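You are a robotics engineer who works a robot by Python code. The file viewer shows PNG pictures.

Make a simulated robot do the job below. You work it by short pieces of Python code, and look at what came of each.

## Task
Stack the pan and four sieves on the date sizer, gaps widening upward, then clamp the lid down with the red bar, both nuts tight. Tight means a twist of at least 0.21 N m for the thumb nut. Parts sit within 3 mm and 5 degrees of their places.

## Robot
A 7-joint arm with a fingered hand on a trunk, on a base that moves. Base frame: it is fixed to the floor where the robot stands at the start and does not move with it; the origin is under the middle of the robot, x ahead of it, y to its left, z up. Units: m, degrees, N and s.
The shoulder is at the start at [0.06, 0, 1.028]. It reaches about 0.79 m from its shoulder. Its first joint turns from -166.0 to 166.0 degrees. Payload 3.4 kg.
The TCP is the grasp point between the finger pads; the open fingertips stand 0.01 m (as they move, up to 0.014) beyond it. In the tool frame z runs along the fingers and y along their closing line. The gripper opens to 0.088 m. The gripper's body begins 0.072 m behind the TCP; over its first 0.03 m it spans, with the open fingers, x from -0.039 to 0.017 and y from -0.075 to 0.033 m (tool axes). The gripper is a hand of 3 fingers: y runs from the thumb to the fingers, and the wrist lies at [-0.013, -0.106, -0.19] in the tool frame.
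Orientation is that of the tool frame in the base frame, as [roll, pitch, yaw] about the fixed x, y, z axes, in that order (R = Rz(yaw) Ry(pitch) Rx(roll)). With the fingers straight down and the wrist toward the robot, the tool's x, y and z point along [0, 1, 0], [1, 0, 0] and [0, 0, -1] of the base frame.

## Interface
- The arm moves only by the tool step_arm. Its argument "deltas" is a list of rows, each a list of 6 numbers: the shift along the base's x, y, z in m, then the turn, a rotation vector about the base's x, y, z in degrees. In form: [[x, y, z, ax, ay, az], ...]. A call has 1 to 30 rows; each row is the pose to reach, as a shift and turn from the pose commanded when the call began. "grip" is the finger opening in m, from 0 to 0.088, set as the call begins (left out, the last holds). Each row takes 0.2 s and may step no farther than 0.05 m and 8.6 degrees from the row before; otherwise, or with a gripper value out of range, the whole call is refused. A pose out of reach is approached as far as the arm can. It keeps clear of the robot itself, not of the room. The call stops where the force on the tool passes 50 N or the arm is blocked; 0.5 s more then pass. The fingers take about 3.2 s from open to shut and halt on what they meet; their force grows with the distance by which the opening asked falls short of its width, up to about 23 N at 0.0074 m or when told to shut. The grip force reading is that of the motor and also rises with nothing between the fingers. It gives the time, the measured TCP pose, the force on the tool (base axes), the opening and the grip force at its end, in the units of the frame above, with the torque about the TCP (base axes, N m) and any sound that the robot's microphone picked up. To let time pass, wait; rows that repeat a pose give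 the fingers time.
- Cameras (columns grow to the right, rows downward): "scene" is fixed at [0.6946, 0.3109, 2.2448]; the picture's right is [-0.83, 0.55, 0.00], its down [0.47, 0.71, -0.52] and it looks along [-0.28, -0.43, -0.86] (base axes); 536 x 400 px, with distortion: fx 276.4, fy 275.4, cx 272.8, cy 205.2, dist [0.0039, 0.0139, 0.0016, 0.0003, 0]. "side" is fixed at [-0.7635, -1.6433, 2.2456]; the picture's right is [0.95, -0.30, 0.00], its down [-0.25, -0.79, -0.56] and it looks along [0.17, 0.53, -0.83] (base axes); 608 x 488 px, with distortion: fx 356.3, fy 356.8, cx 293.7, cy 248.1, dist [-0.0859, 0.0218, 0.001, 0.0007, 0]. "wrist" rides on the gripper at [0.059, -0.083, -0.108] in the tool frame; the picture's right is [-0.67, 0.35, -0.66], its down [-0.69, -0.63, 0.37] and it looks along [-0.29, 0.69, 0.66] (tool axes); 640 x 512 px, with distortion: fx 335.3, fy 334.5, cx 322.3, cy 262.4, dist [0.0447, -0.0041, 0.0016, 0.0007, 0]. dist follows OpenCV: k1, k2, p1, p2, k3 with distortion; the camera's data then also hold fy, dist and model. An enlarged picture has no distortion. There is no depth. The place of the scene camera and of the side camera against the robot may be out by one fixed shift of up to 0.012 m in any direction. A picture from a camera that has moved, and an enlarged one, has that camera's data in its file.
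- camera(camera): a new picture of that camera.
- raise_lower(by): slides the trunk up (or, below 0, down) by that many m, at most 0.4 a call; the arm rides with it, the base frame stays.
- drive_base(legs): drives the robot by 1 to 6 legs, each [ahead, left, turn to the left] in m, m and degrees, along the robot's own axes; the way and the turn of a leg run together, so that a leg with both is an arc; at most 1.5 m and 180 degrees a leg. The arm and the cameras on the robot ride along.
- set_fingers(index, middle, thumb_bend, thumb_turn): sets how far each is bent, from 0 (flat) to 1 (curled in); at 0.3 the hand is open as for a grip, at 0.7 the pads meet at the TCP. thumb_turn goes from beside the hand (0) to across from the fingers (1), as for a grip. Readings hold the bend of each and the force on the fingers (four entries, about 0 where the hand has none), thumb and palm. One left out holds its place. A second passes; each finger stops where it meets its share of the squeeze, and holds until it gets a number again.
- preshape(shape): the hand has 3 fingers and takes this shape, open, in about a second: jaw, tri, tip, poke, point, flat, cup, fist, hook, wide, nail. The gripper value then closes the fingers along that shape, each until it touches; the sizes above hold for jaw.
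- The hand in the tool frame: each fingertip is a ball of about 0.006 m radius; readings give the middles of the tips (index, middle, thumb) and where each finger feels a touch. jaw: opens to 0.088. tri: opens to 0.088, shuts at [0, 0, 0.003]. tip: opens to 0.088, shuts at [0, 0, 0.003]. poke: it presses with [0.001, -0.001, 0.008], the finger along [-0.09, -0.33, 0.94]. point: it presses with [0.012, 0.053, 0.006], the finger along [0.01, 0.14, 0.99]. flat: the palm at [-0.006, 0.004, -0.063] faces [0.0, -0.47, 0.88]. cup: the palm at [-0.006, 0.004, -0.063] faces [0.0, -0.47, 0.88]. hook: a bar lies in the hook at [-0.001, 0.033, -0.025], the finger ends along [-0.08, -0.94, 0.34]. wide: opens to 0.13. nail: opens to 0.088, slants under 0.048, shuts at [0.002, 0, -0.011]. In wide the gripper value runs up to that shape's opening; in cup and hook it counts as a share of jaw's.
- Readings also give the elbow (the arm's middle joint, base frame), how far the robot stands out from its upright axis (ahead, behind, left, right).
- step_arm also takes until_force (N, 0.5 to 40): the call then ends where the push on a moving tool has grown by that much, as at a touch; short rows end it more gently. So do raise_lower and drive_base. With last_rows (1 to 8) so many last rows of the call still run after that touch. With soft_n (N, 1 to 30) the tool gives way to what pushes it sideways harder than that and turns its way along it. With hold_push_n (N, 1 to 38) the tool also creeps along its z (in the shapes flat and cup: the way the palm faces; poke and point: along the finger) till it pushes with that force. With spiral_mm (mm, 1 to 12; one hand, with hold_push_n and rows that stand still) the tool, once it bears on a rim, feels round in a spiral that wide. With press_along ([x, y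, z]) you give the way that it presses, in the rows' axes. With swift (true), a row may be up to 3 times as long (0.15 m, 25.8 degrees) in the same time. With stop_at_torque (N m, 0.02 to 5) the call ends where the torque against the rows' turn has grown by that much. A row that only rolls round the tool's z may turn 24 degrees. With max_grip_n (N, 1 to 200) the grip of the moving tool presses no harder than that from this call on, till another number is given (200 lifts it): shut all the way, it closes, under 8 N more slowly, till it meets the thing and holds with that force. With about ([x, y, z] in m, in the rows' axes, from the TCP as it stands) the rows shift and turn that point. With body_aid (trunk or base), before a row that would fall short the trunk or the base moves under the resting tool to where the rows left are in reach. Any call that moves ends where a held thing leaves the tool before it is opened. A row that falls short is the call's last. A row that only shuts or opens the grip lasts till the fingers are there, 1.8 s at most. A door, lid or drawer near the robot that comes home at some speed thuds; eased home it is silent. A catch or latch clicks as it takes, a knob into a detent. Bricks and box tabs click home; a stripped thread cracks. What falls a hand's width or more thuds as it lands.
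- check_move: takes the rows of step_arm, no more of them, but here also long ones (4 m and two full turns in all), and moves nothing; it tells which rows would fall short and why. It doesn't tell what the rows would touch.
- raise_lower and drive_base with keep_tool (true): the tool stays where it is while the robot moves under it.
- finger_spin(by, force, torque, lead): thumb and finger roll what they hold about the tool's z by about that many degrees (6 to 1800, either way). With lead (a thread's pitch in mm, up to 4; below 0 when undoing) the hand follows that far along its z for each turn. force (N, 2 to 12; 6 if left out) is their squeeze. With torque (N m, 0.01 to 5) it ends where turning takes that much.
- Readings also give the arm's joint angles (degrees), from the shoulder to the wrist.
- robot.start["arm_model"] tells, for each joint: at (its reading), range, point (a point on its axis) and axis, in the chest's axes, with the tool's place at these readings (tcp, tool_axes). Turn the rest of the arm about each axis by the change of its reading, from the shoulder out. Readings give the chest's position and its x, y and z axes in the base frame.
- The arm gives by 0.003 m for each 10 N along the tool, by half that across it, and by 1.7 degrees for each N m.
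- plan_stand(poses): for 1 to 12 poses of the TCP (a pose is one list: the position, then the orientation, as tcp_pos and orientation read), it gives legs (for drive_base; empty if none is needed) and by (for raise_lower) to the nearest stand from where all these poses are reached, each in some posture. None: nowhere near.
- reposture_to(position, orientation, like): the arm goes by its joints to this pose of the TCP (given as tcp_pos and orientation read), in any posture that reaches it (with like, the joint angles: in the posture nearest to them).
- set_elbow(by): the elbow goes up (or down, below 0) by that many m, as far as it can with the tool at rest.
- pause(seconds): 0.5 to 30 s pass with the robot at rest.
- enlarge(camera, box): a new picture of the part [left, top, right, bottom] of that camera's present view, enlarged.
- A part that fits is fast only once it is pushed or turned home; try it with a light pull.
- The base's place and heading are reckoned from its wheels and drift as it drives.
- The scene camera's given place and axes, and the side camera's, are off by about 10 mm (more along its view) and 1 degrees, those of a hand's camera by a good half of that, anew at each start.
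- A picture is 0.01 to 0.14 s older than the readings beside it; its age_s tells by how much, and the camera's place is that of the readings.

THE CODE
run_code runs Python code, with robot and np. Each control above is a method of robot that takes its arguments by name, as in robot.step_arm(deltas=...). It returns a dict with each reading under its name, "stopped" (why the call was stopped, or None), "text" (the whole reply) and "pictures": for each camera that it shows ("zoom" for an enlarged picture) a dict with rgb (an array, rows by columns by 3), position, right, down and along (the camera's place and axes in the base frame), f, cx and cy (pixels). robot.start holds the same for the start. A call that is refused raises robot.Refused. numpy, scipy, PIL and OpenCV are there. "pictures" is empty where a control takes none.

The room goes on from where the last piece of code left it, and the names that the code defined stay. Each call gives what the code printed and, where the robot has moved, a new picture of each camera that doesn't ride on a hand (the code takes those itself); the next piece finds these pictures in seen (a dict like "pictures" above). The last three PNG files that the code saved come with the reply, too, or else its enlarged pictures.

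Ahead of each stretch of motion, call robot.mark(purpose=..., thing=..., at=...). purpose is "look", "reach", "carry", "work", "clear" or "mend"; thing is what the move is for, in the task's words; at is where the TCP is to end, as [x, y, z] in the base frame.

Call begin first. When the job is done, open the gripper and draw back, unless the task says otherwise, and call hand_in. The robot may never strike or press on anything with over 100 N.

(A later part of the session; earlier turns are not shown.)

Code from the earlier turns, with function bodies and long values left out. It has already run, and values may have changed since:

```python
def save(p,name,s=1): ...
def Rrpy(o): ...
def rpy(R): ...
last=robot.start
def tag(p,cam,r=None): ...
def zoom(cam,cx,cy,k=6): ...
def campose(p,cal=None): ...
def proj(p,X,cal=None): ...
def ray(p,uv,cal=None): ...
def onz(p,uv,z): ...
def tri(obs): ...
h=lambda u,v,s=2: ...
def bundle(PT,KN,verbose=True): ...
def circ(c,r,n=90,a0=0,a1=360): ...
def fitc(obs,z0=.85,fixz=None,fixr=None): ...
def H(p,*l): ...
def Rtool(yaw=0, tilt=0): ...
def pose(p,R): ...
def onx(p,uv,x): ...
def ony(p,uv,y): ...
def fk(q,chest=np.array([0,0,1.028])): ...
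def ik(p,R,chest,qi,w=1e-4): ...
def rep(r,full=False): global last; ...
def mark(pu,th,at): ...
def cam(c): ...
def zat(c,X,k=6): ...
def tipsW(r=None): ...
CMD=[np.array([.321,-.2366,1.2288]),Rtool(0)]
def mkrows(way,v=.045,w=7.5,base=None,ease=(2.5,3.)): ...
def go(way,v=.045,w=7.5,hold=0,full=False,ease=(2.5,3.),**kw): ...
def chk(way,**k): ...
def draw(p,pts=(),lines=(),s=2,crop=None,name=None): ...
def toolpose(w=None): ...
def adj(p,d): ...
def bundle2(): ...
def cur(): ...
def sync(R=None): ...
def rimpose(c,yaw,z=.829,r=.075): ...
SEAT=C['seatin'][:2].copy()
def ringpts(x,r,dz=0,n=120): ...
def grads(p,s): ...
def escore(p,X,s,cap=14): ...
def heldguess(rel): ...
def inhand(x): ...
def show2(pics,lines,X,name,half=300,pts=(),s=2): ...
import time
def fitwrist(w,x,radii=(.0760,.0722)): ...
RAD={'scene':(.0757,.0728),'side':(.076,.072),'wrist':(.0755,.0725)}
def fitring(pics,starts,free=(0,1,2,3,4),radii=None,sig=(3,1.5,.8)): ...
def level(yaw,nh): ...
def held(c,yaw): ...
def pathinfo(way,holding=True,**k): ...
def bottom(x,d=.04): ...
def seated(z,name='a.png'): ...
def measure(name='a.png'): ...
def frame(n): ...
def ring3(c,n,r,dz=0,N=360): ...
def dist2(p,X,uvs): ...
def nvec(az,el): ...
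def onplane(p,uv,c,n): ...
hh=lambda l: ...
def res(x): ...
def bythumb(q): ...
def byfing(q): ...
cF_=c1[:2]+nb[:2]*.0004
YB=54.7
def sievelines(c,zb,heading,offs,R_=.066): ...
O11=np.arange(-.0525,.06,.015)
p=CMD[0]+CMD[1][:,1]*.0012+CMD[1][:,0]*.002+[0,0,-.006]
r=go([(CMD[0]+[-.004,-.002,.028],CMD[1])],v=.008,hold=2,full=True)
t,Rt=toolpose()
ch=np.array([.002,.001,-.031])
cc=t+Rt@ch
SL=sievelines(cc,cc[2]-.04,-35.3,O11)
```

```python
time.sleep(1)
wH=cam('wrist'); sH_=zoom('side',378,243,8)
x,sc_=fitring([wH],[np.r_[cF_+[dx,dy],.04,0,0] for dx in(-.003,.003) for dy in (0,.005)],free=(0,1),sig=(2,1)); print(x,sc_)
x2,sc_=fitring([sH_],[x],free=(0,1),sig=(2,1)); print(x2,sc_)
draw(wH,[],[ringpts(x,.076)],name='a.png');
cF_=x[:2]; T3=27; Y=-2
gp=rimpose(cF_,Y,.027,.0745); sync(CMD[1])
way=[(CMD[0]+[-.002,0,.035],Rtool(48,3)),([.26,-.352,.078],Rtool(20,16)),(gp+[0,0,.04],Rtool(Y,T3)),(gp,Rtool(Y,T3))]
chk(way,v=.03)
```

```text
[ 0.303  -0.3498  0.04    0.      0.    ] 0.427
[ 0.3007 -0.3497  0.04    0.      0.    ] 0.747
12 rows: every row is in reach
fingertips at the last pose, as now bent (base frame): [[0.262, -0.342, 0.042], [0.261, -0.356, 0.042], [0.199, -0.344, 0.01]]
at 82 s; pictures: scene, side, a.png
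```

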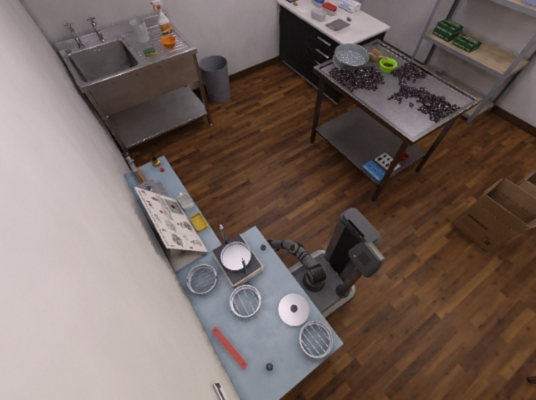

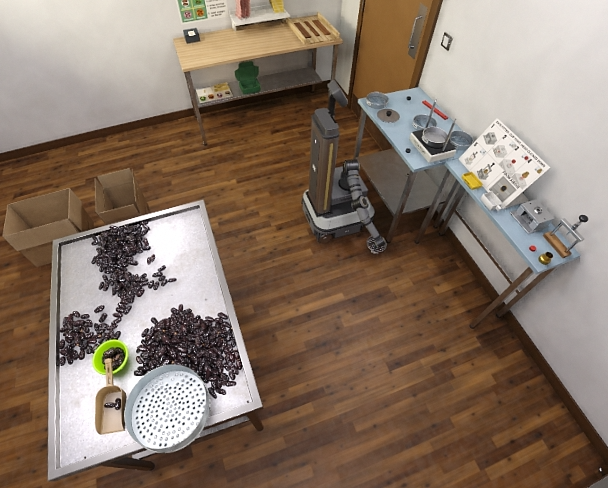

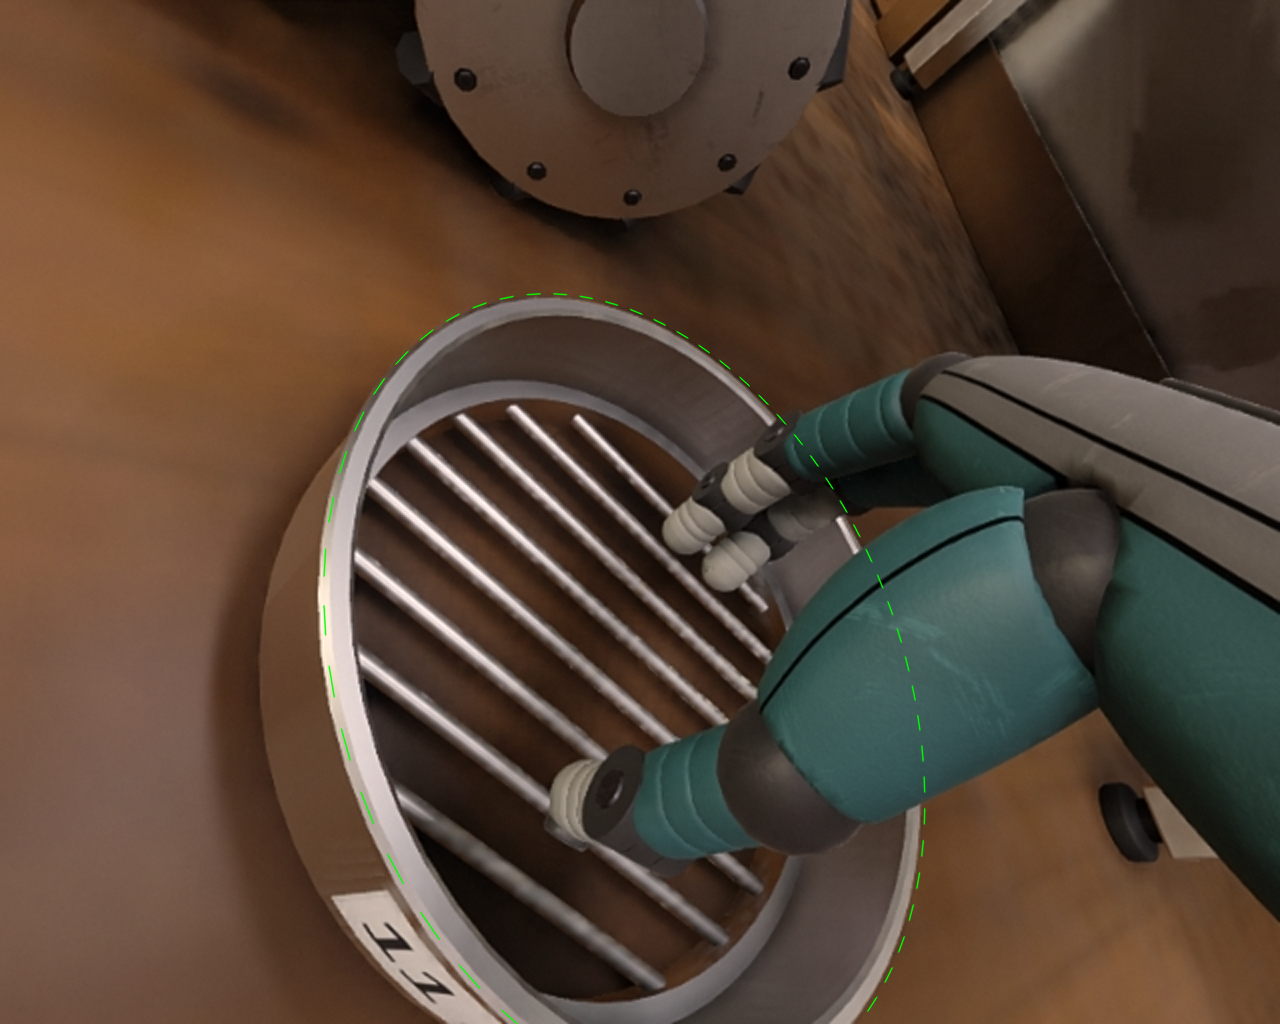

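```python
cF_=np.array([.3018,-.3508]); gp=rimpose(cF_,Y,.027,.075)
mark('mend','11 mm sieve',gp)
way=[(CMD[0]+[-.002,0,.035],Rtool(48,3)),([.26,-.352,.08],Rtool(20,16)),(gp+[0,0,.045],Rtool(Y,T3)),(gp,Rtool(Y,T3))]
r=go(way,v=.03,grip=.024,max_grip_n=200); t,_=toolpose(); print(t,gp,r['fingertips'],r['finger forces'])
if not r['stopped'] and np.linalg.norm(t-gp)<.005:
    r=go([(gp,CMD[1])],grip=.002,full=True)
wH=cam('wrist'); draw(wH,[],[circ([*cF_,.04],.076)],name='a.png'); draw(zoom('side',370,243,8),[],[circ([*x2[:2],.04],.076)],name='b.png');
```

```text
t 86.2 stop None p [0.2278, -0.3465, 0.0277] o [153.1, -0.1, 87.8] F [0.4, 0.1, 0.5] T [0.0, -0.01, -0.01] gap 0.0258 gf 0.1 q [129.9, 111.4, 28.9, 54.3, 22.2, 59.3, -147.3] {}
[ 0.2272 -0.3476  0.0272] [ 0.2269 -0.3472  0.027 ] [[0.0058, 0.0181, 0.004], [-0.0086, 0.0181, 0.0038], [-0.0002, -0.0185, 0.0015]] [0.0, 0.0, 0.1, 0.1, 0.0, 0.0]
t: 88.2
tcp_pos: [0.2276, -0.3465, 0.0273]
orientation: [153.2, 0.0, 87.8]
ft_force: [0.6, 0.8, 0.4]
mean force: [0.33, 0.27, 0.23]
torque: [0.02, 0.08, -0.02]
finger_gap: 0.0047
gripper_force: 9.3
shape: jaw
bend: [0.7, 0.7, 0.67, 1.0]
finger forces: [5.6, 3.0, 0.0, 0.0, 8.2, 0.1]
fingertips: [[0.0038, 0.0066, 0.003], [-0.0091, 0.0061, 0.0033], [0.0001, -0.0059, 0.0013]]
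touch: [[0.0049, 0.002, 0.001], [-0.0094, 0.0015, 0.0006], [-0.0005, -0.0024, 0.0029]]
joint angles: [129.9, 111.4, 28.9, 54.4, 22.2, 59.2, -147.3]
elbow: [0.0397, -0.1861, 0.4138]
joints allow a turn about the tool's z of: [10.0, -50.0]
trunk travel left (down, up): [-0.011, 0.579]
robot x, y, heading: [0.1141, 0.0027, -0.1]
stands out: [0.249, 0.249, 0.238, 0.404]
chest position: [0.1113, -0.0005, 0.5375]
chest axes: [[1.0, 0.0023, 0.0012], [-0.0023, 1.0, 0.0002], [-0.0012, -0.0002, 1.0]]
at 88 s; pictures: scene, side, a.png, b.png
```

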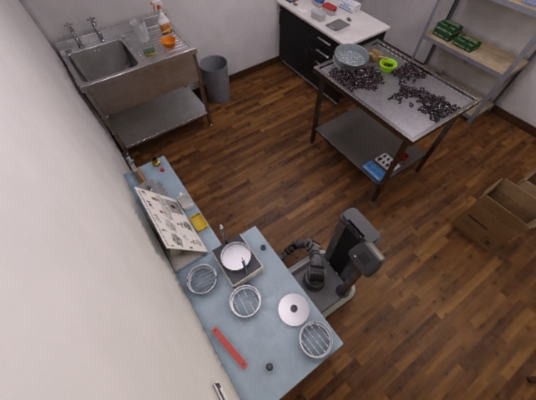

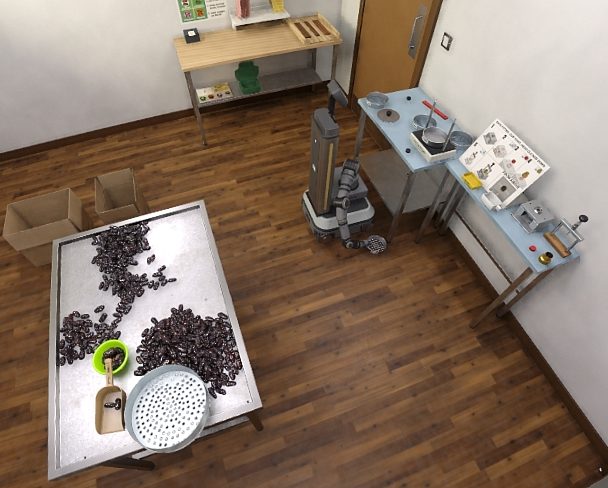

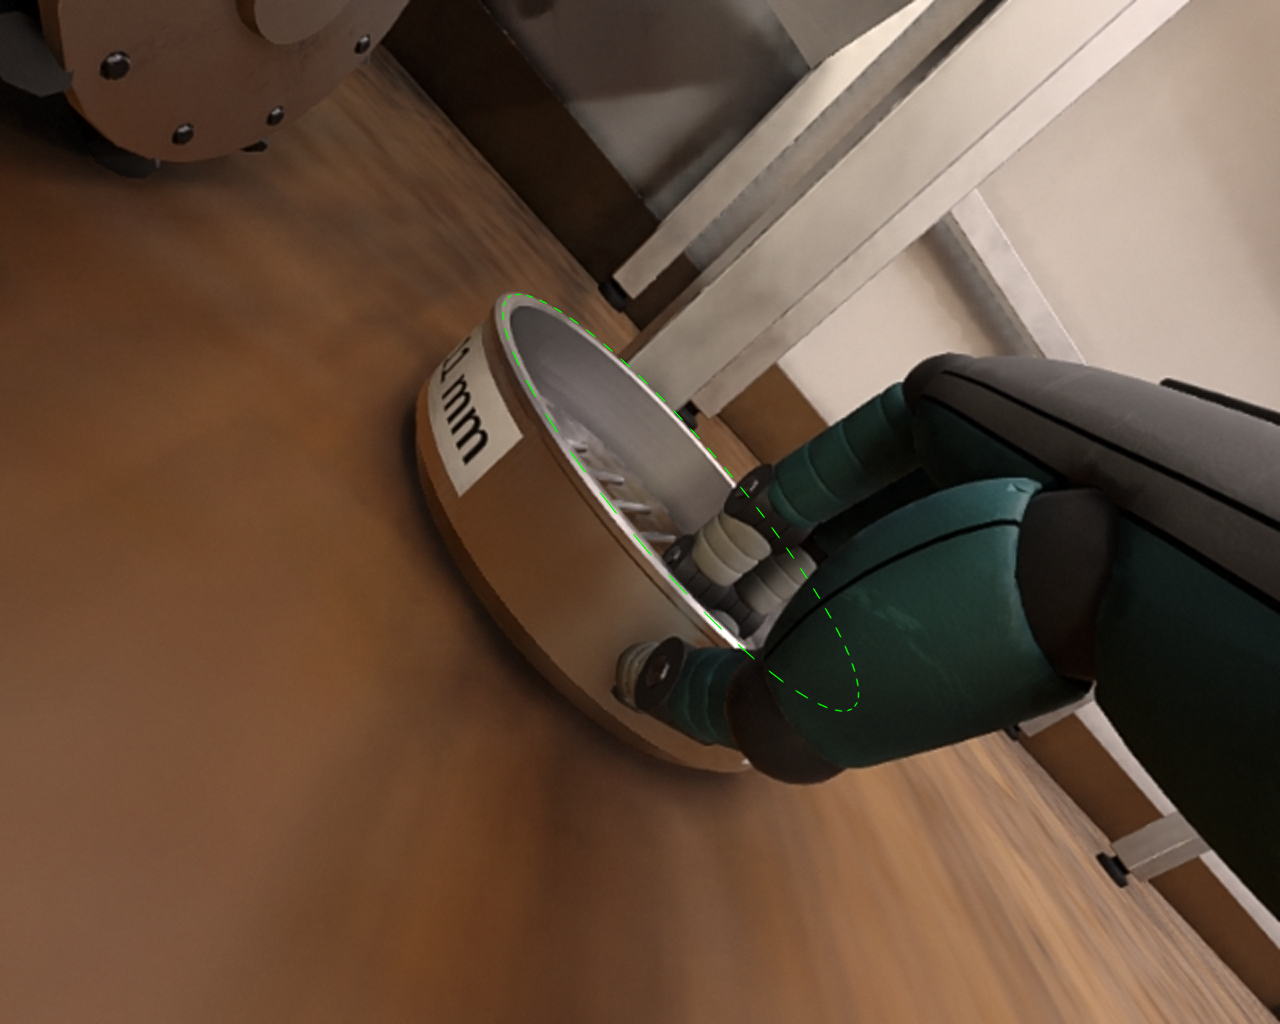

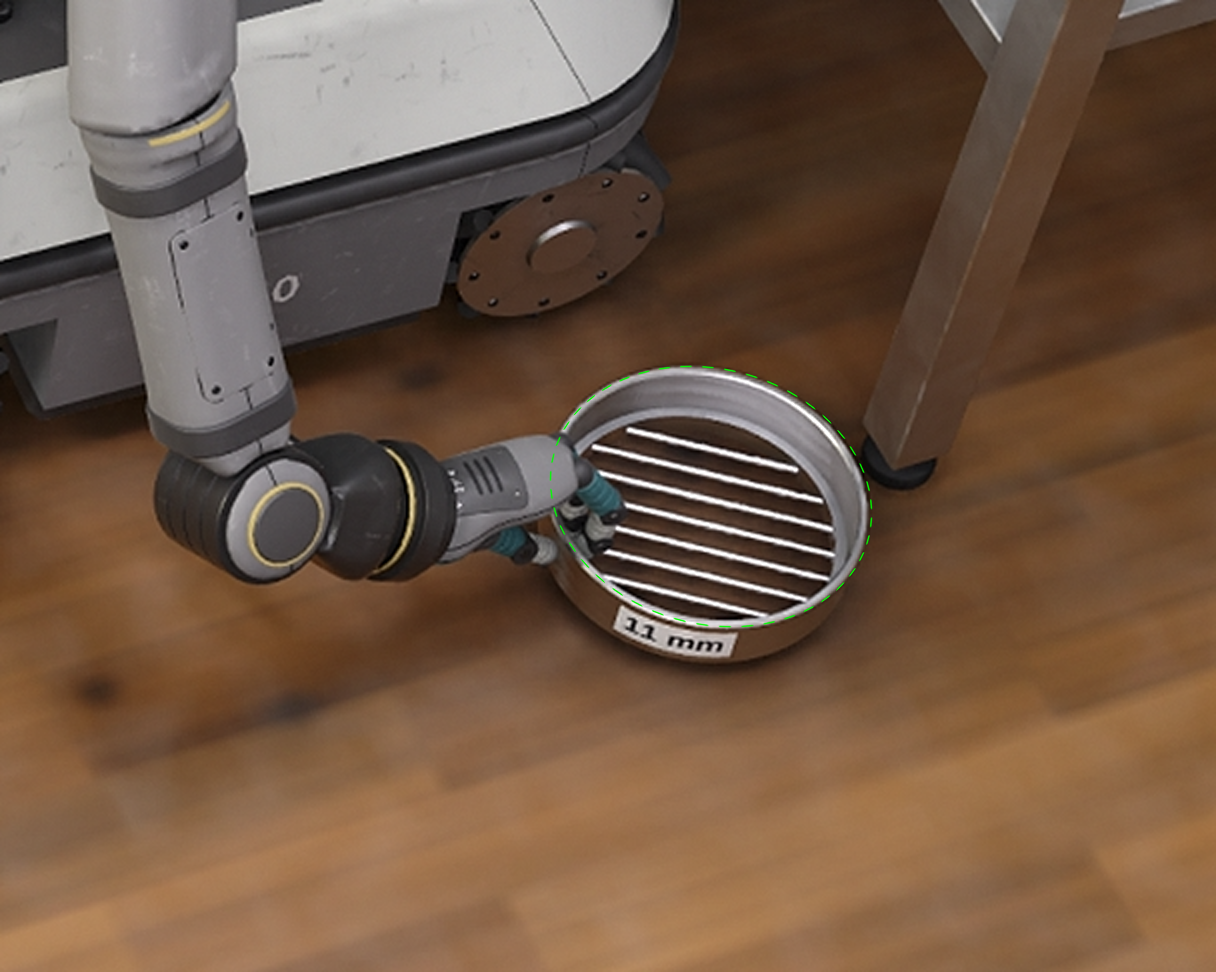

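```python
ch=Rtool(0,T3).T@[.074,0,.0128]; nh=Rtool(0,T3).T@[0,0,1.]
def measure(name='a.png',use=('side','scene')):
    t,Rt=toolpose(); c=t+Rt@ch; n=Rt@nh; x0=np.r_[c,np.degrees(np.cross([0,0,1],n)[:2])]
    pics={'side':zat('side',[c]),'scene':zat('scene',[c]),'wrist':cam('wrist')}; ps=[pics[k] for k in use]
    ex=np.r_[Rt[:,0],0,0]; et=np.r_[0,0,-.0013,Rt[:2,0]]
    cand=[x0+a*ex+b*et for a in np.arange(-.02,.0201,.002) for b in np.arange(-12,16.1,2)]
    scs=[np.mean([escore(p,ringpts(y,r_),1.5) for p in ps for r_ in RAD[p['cam']]]) for y in cand]
    st=[cand[i] for i in np.argsort(scs)[::-1][:5]]
    x,sc_=fitring(ps,st,sig=(1.5,.8)); print('guess',x0,'fit',x,sc_)
    show2(list(pics.values()),[ringpts(x,.076)],x[:3],name)
    return x,list(pics.values())
def fing(r=None):
    r=r or last; print('tips',r['fingertips'],'f',r['finger forces'],'touch',r.get('touch'))
r=go([(gp+[-.008,-.004,.025],CMD[1]),([.175,-.385,.07],CMD[1])],v=.015,ease=(3,4)); fing()
x,pp=measure(use=('side','wrist')); inhand(x);
```

```text
t 90.7 stop None p [0.1751, -0.3842, 0.071] o [153.3, 0.2, 87.8] F [0.4, -1.0, -1.9] T [0.04, 0.19, -0.03] gap 0.0047 gf 8.0 q [130.2, 106.5, 28.4, 48.1, 21.8, 68.7, -142.0] {}
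tips [[0.005, 0.0068, 0.0029], [-0.0087, 0.0064, 0.0042], [-0.0006, -0.0092, 0.0025]] f [6.6, 4.0, 0.0, 0.0, 10.1, 0.0] touch [[0.0052, 0.0088, -0.0065], [-0.0104, 0.0038, 0.0006], [-0.0012, -0.0067, 0.0045]]
guess [ 0.2499 -0.3874  0.0843 -0.0441  0.1145] fit [ 0.2501 -0.3854  0.062  -2.296  18.9552] 0.575
in hand [0.002  0.0618 0.0422] rel tilt 45.77 roll 2.83
at 91 s; pictures: scene, side, a.png
```

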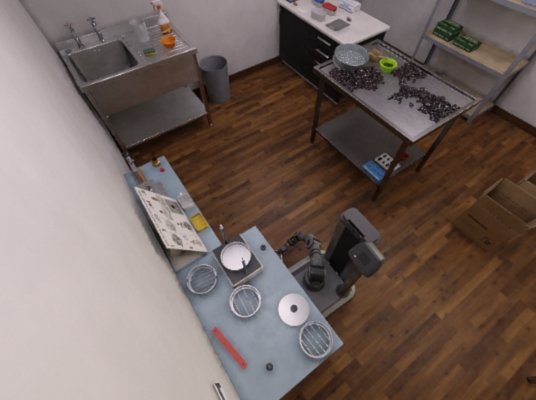

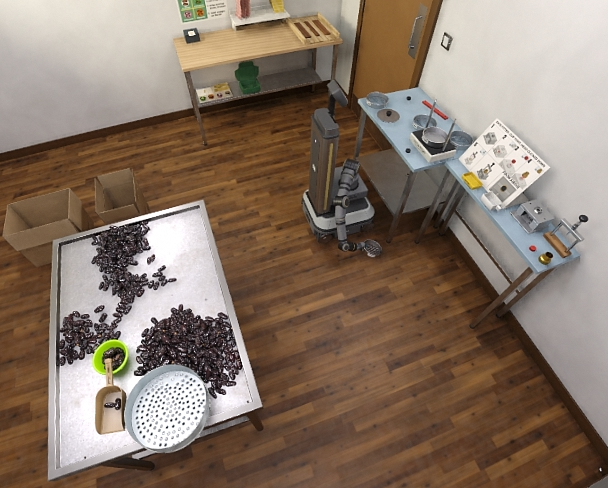

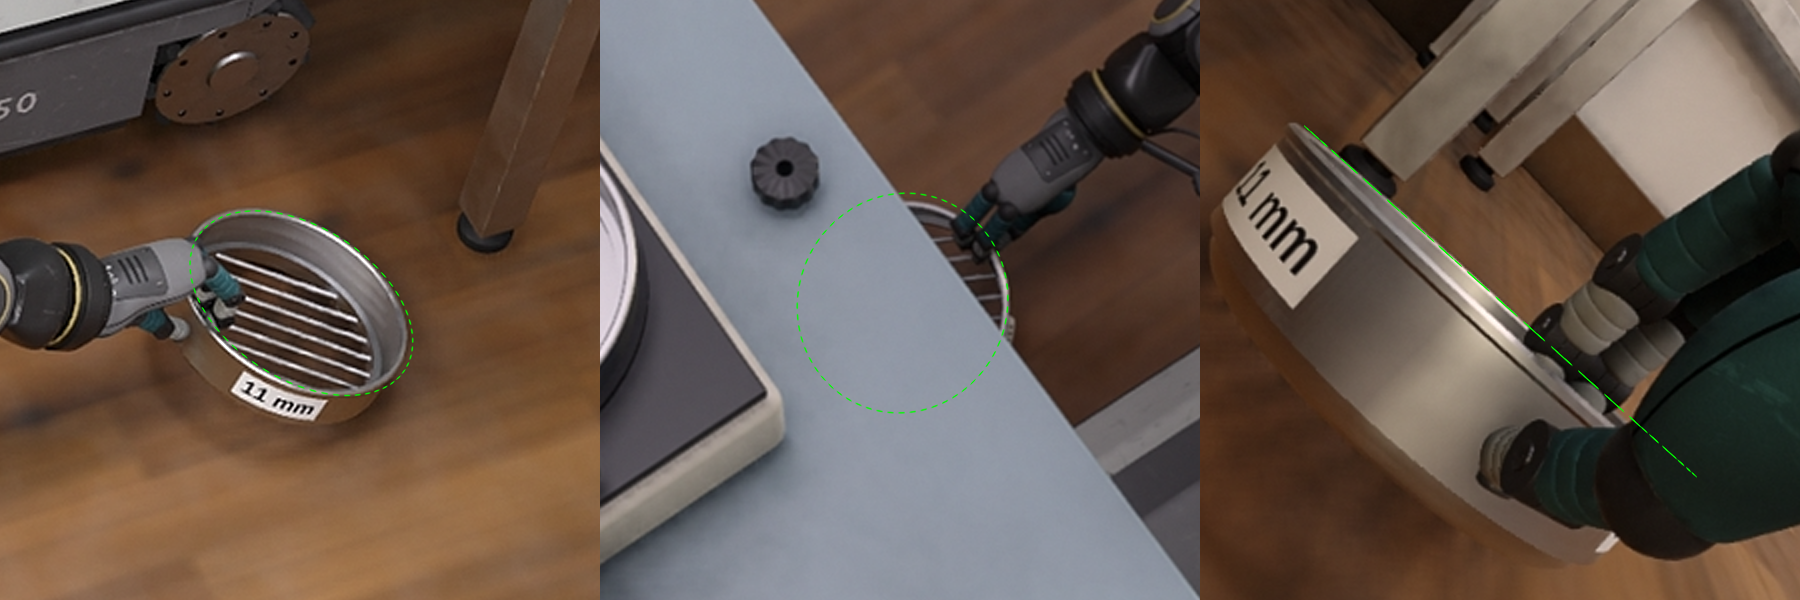

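```python
ch,nh=inhand(x)
r=go([([.17,-.385,.105],Rtool(Y,31))],v=.012,w=2,ease=(2,3)); fing()
x,pp=measure(use=('side','wrist')); inhand(x); wa=pp[2]
r=rep(robot.pause(seconds=3)); fing(); print(r.get('mean force'))
x,pp=measure('b.png',use=('side','wrist')); inhand(x)
save(zoom('wrist',320,290,3),'c.png',2)
```

```text
in hand [0.002  0.0618 0.0422] rel tilt 45.77 roll 2.83
t 92.3 stop None p [0.1697, -0.3843, 0.1059] o [149.2, 0.1, 87.7] F [0.4, 0.4, -3.2] T [-0.01, 0.16, 0.0] gap 0.0049 gf 9.3 q [133.7, 101.6, 29.3, 54.2, 22.6, 71.3, -142.0] {}
tips [[0.0051, 0.007, 0.0023], [-0.0087, 0.0064, 0.0042], [-0.0006, -0.0092, 0.0025]] f [7.0, 4.5, 0.0, 0.0, 11.0, 0.0] touch [[0.0061, 0.009, -0.006], [-0.0096, 0.0037, 0.0008], [-0.0015, -0.0053, 0.0058]]
guess [ 0.2448 -0.3847  0.1017 -2.2738 14.8827] fit [ 0.2486 -0.3754  0.0957 -1.9213 18.9592] 0.595
in hand [0.0114 0.0617 0.0492] rel tilt 49.68 roll 2.58
t 95.3 stop None p [0.1698, -0.3842, 0.1057] o [149.2, 0.1, 87.9] F [0.6, 0.2, -2.5] T [-0.01, 0.22, 0.02] gap 0.0048 gf 9.4 q [133.7, 101.6, 29.3, 54.2, 22.6, 71.3, -142.0] {}
tips [[0.0051, 0.007, 0.0023], [-0.0087, 0.0064, 0.0042], [0.0001, -0.0089, 0.0023]] f [7.0, 4.8, 0.0, 0.0, 11.0, 0.0] touch [[0.006, 0.0086, -0.0052], [-0.0104, 0.0031, 0.0013], [-0.0012, -0.0071, 0.0049]]
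[0.06, -0.09, -2.58]
guess [ 0.2448 -0.3845  0.1016 -2.2596 14.8838] fit [ 0.2419 -0.3827  0.1025 -1.7004 14.3531] 0.649
in hand [0.0037 0.0597 0.0399] rel tilt 45.08 roll 2.23
at 95 s; pictures: scene, side, a.png, b.png, c.png
```

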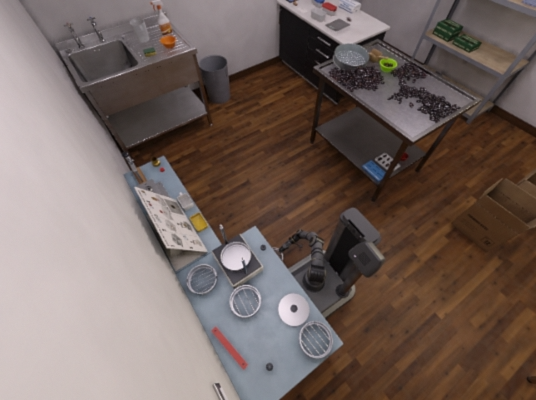

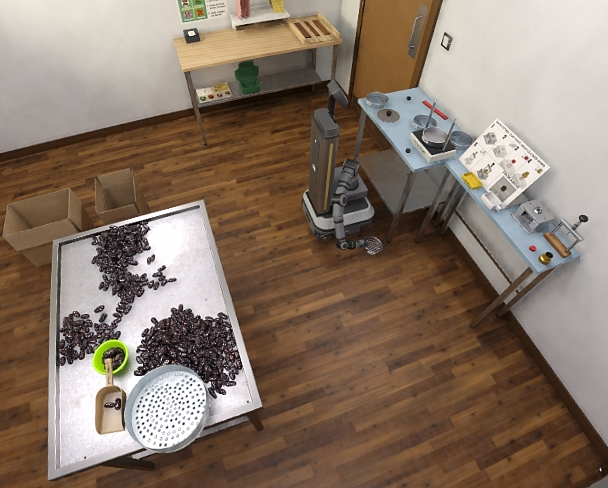

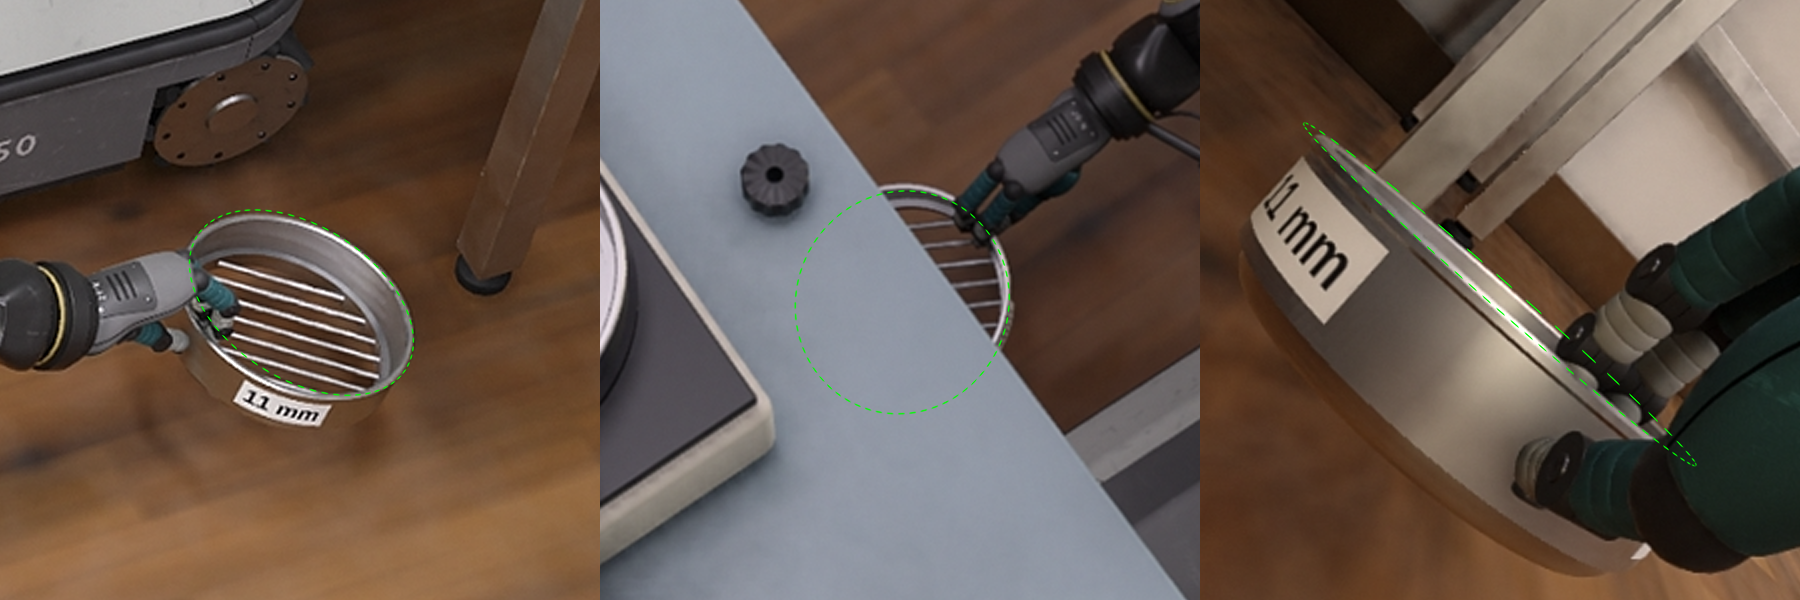

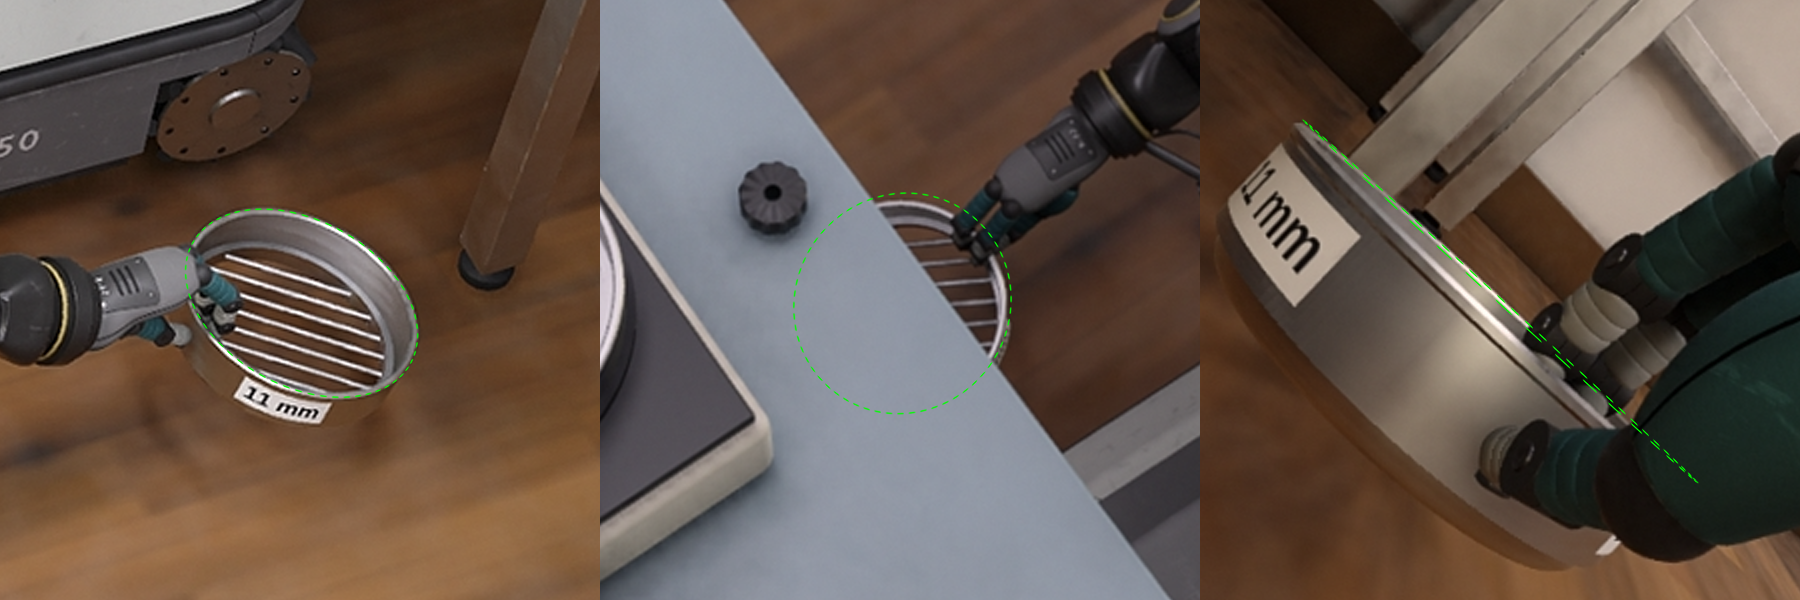

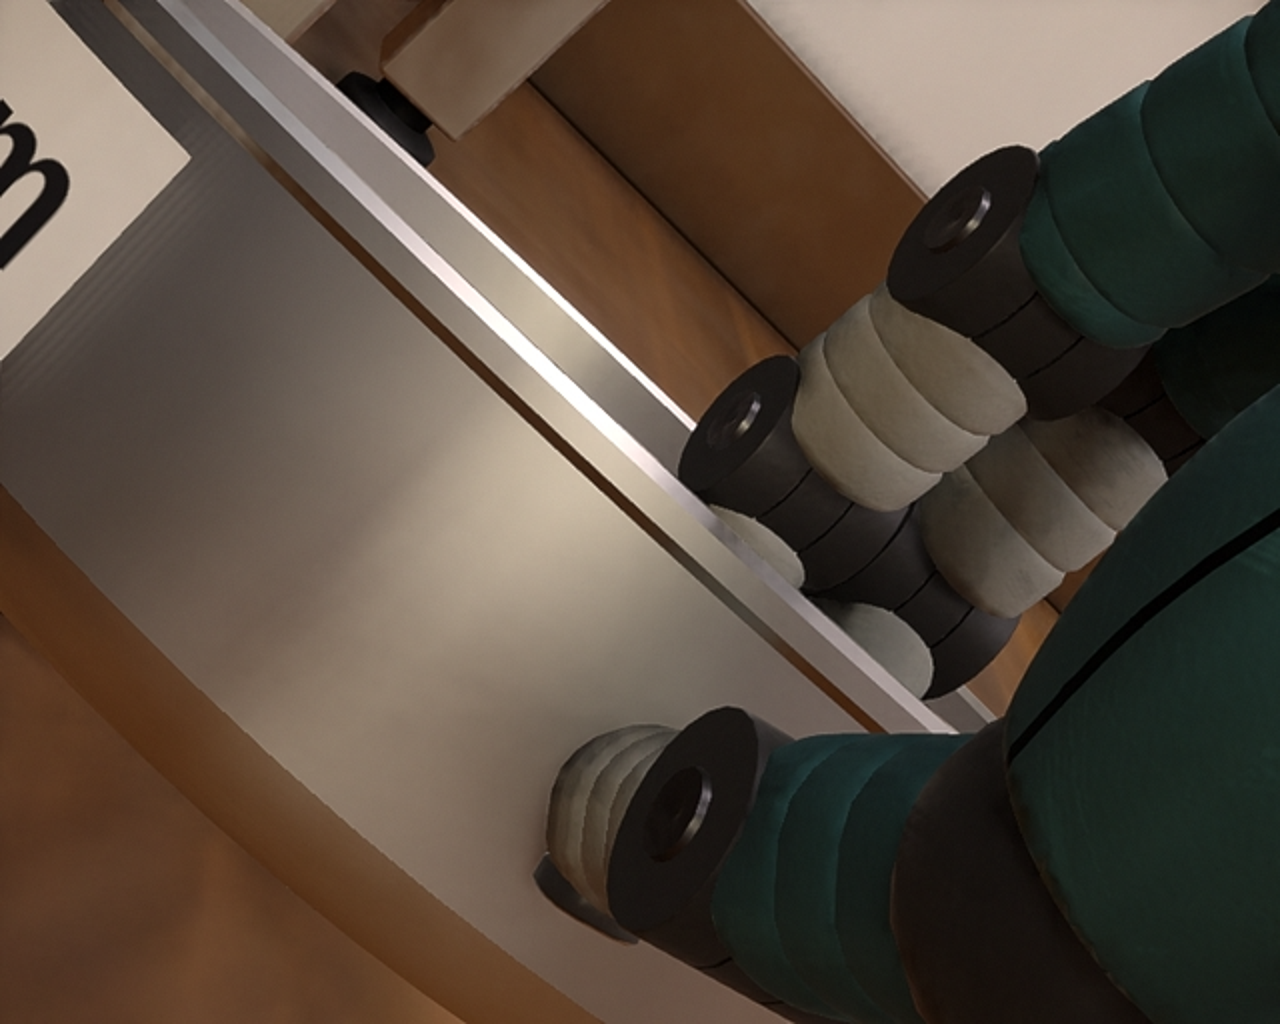

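```python
ch=np.array([.002,.060,.042]); nh=Rtool(0,46.5).T@[0,0.035,1.]; nh/=np.linalg.norm(nh)
mark('mend','11 mm sieve',[.17,-.385,.595])
r=rep(robot.raise_lower(by=.09)); fing()
if not r['stopped'] and abs(r['fingertips'][2][0])<.003 and min(r['finger forces'][:2])>1.5:
    r=rep(robot.raise_lower(by=.4)); fing()
print(sync(CMD[1]),r['chest position'])
x,pp=measure(use=('side','scene')); inhand(x)
way=[([.19,-.39,.83],Rtool(0,33)),([.26,-.37,.985],Rtool(5,38)),([.36,-.30,.99],Rtool(10,43)),held([.50,-.24,.975],10)]
pathinfo(way,v=.028,w=4,ease=(5,6))
```

```text
t 97.0 stop None p [0.1702, -0.3838, 0.196] o [149.3, 0.2, 87.7] F [-0.1, -0.1, -2.8] T [0.02, 0.19, 0.01] gap 0.0048 gf 9.7 q [132.9, 101.1, 27.8, 54.4, 24.5, 71.6, -142.7] {}
tips [[0.0051, 0.007, 0.0023], [-0.0087, 0.0064, 0.0042], [0.0001, -0.0089, 0.0023]] f [7.1, 5.0, 0.0, 0.1, 11.2, 0.0] touch [[0.0061, 0.0091, -0.0059], [-0.0097, 0.0035, 0.0015], [-0.0005, -0.0064, 0.0039]]
t 102.6 stop None p [0.1695, -0.3842, 0.5952] o [149.2, 0.1, 87.8] F [-0.4, 0.3, -1.4] T [-0.01, 0.17, -0.01] gap 0.0048 gf 9.0 q [132.9, 101.4, 27.9, 54.1, 24.4, 71.6, -142.7] {}
tips [[0.0051, 0.007, 0.0023], [-0.0091, 0.0055, 0.0031], [0.0008, -0.0102, 0.002]] f [6.9, 4.2, 0.0, 0.0, 10.6, 0.0] touch [[0.0063, 0.0086, -0.0062], [-0.0105, 0.0038, 0.0004], [0.0, -0.0077, 0.0057]]
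[ 0.1689 -0.3837  0.5951] [0.1108, -0.0008, 1.0275]
guess [ 0.2419 -0.3843  0.5896 -1.4679 15.6343] fit [ 0.2452 -0.3835  0.5879 -0.2181 13.8341] 0.776
in hand [0.0028 0.0619 0.0452] rel tilt 44.54 roll 0.69
tcp | load-post, hand-post, wrist-shoulder
[[ 0.169 -0.384  0.595  0.39   0.432  0.542]
 [ 0.169 -0.384  0.601  0.386  0.429  0.539]
 [ 0.169 -0.385  0.612  0.377  0.424  0.533]
 [ 0.169 -0.386  0.628  0.365  0.417  0.524]
 [ 0.17  -0.387  0.651  0.349  0.408  0.513]
 [ 0.172 -0.388  0.678  0.33   0.397  0.5  ]
 [ 0.174 -0.389  0.706  0.311  0.387  0.488]
 [ 0.177 -0.39   0.734  0.293  0.379  0.477]
 [ 0.18  -0.39   0.761  0.276  0.372  0.468]
 [ 0.184 -0.39   0.789  0.261  0.366  0.459]
 [ 0.188 -0.39   0.816  0.248  0.358  0.452]
 [ 0.192 -0.39   0.844  0.237  0.351  0.446]
 [ 0.199 -0.389  0.871  0.228  0.344  0.44 ]
 [ 0.206 -0.387  0.898  0.22   0.336  0.435]
 [ 0.215 -0.385  0.924  0.21   0.327  0.431]
 [ 0.227 -0.381  0.949  0.198  0.316  0.427]
 [ 0.241 -0.377  0.972  0.183  0.301  0.423]
 [ 0.263 -0.369  0.985  0.159  0.278  0.415]
 [ 0.287 -0.354  0.988  0.135  0.253  0.401]
 [ 0.309 -0.338  0.989  0.112  0.23   0.386]
 [ 0.331 -0.321  0.99   0.092  0.208  0.37 ]
 [ 0.354 -0.304  0.99   0.074  0.187  0.354]
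 [ 0.376 -0.289  0.988  0.058  0.167  0.338]
 [ 0.395 -0.277  0.981  0.048  0.153  0.327]
 [ 0.409 -0.267  0.973  0.042  0.142  0.319]
 [ 0.419 -0.261  0.967  0.039  0.136  0.314]
 [ 0.426 -0.256  0.963  0.038  0.131  0.311]
 [ 0.43  -0.254  0.96   0.037  0.129  0.309]]
min [0.0371 0.1294 0.3092]
27 rows: every row is in reach
fingertips at the last pose, as now bent (base frame): [[0.437, -0.248, 0.965], [0.439, -0.261, 0.964], [0.425, -0.253, 0.954]]
at 103 s; pictures: scene, side, a.png
```

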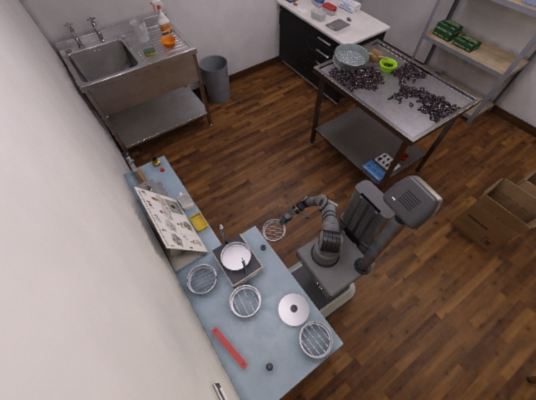

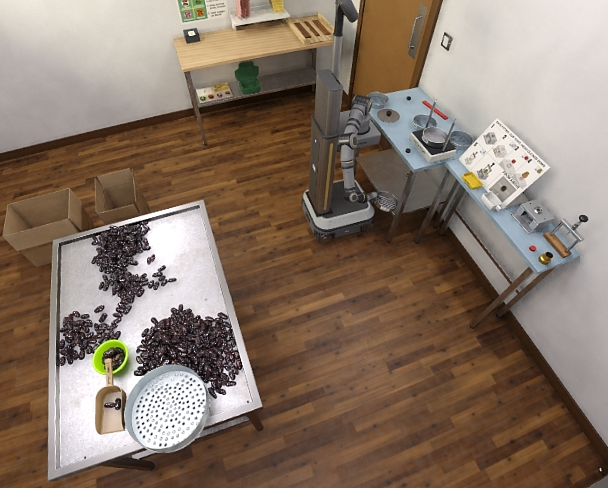

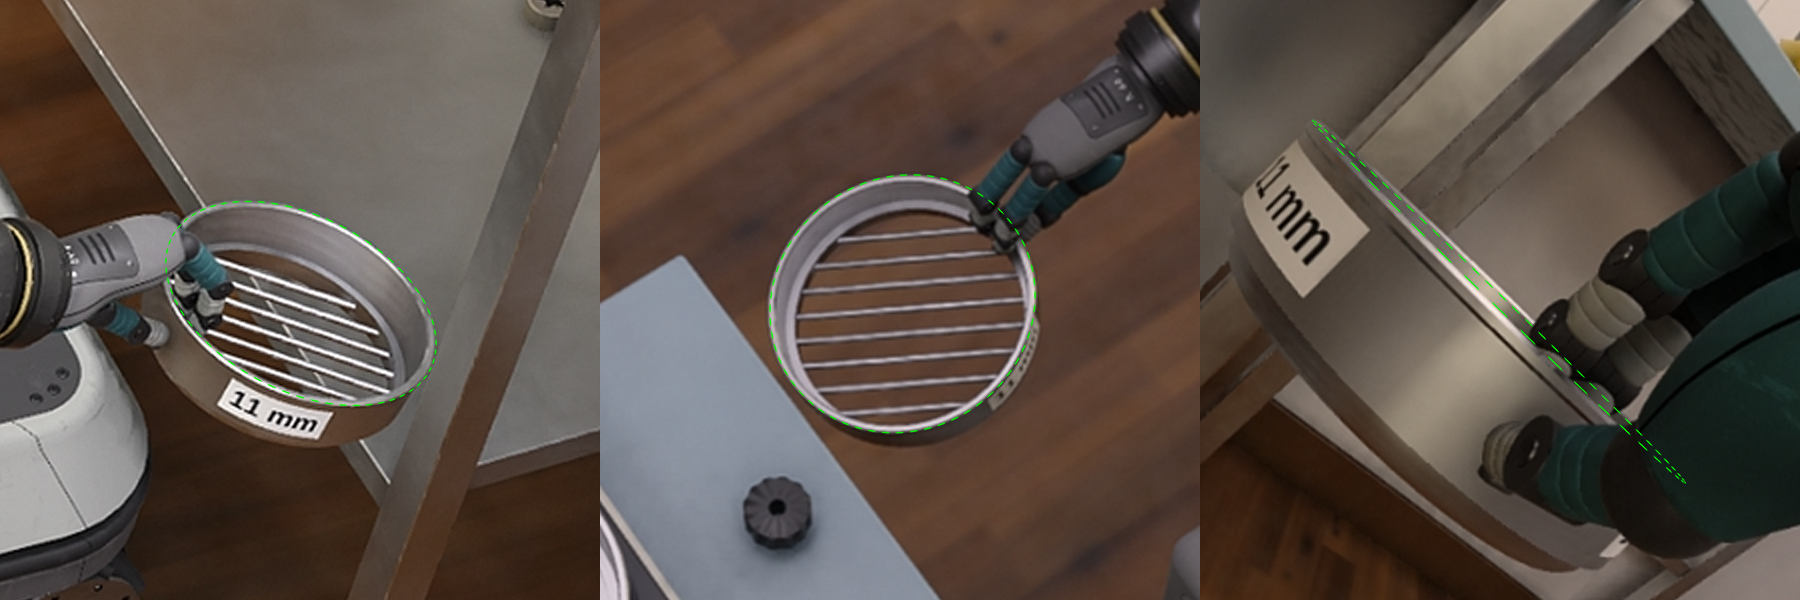

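```python
ch=np.array([.0025,.061,.0455]); nh=Rtool(0,46).T@[0,0.02,1.]; nh/=np.linalg.norm(nh)
way=[([.19,-.39,.83],Rtool(0,33)),([.255,-.372,.97],Rtool(4,37)),([.36,-.30,.99],Rtool(8,42)),held([.515,-.24,.98],8),held([*SEAT,.958],8)]
rows=mkrows(way,v=.029,w=4,ease=(4,7)); print(len(rows))
txt=robot.check_move(deltas=rows.tolist())['text']; print(txt)
mark('mend','11 mm sieve',held([*SEAT,.9326],8)[0])
if txt.startswith('every'):
    r=go(way,v=.029,w=4,ease=(4,7)); fing(); print(toolpose()[0],CMD[0])
    x,pp=measure(); inhand(x); print(bottom(x),SEAT); save(pp[2],'b.png',2)
```

```text
29
every row is in reach
fingertips at the last pose, as now bent (base frame): [[0.506, -0.243, 0.951], [0.508, -0.257, 0.949], [0.494, -0.248, 0.939]]
t 109.0 stop None p [0.5006, -0.2491, 0.9476] o [134.2, -1.2, 97.9] F [-0.9, -0.9, -4.3] T [-0.03, 0.18, 0.01] gap 0.0046 gf 10.0 q [116.5, 34.3, 52.4, 127.6, 84.2, 54.4, -149.5] {}
tips [[0.0051, 0.007, 0.0023], [-0.0076, 0.0072, 0.0036], [0.0005, -0.0101, 0.0021]] f [7.7, 4.8, 0.0, 0.0, 12.7, 0.1] touch [[0.0066, 0.0071, -0.0056], [-0.0099, 0.0044, 0.0009], [-0.0012, -0.0087, 0.0053]]
[ 0.5002 -0.2494  0.9474] [ 0.4982 -0.249   0.9457]
guess [ 0.5743 -0.2368  0.9594 -0.0552  0.1937] fit [ 0.5728 -0.2318  0.959  -3.6828  0.7686] 0.72
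in hand [0.0076 0.0601 0.0454] rel tilt 47.07 roll 4.66
[ 0.5723 -0.2343  0.9191] [ 0.5722 -0.2364]
at 109 s; pictures: scene, side, a.png, b.png
```

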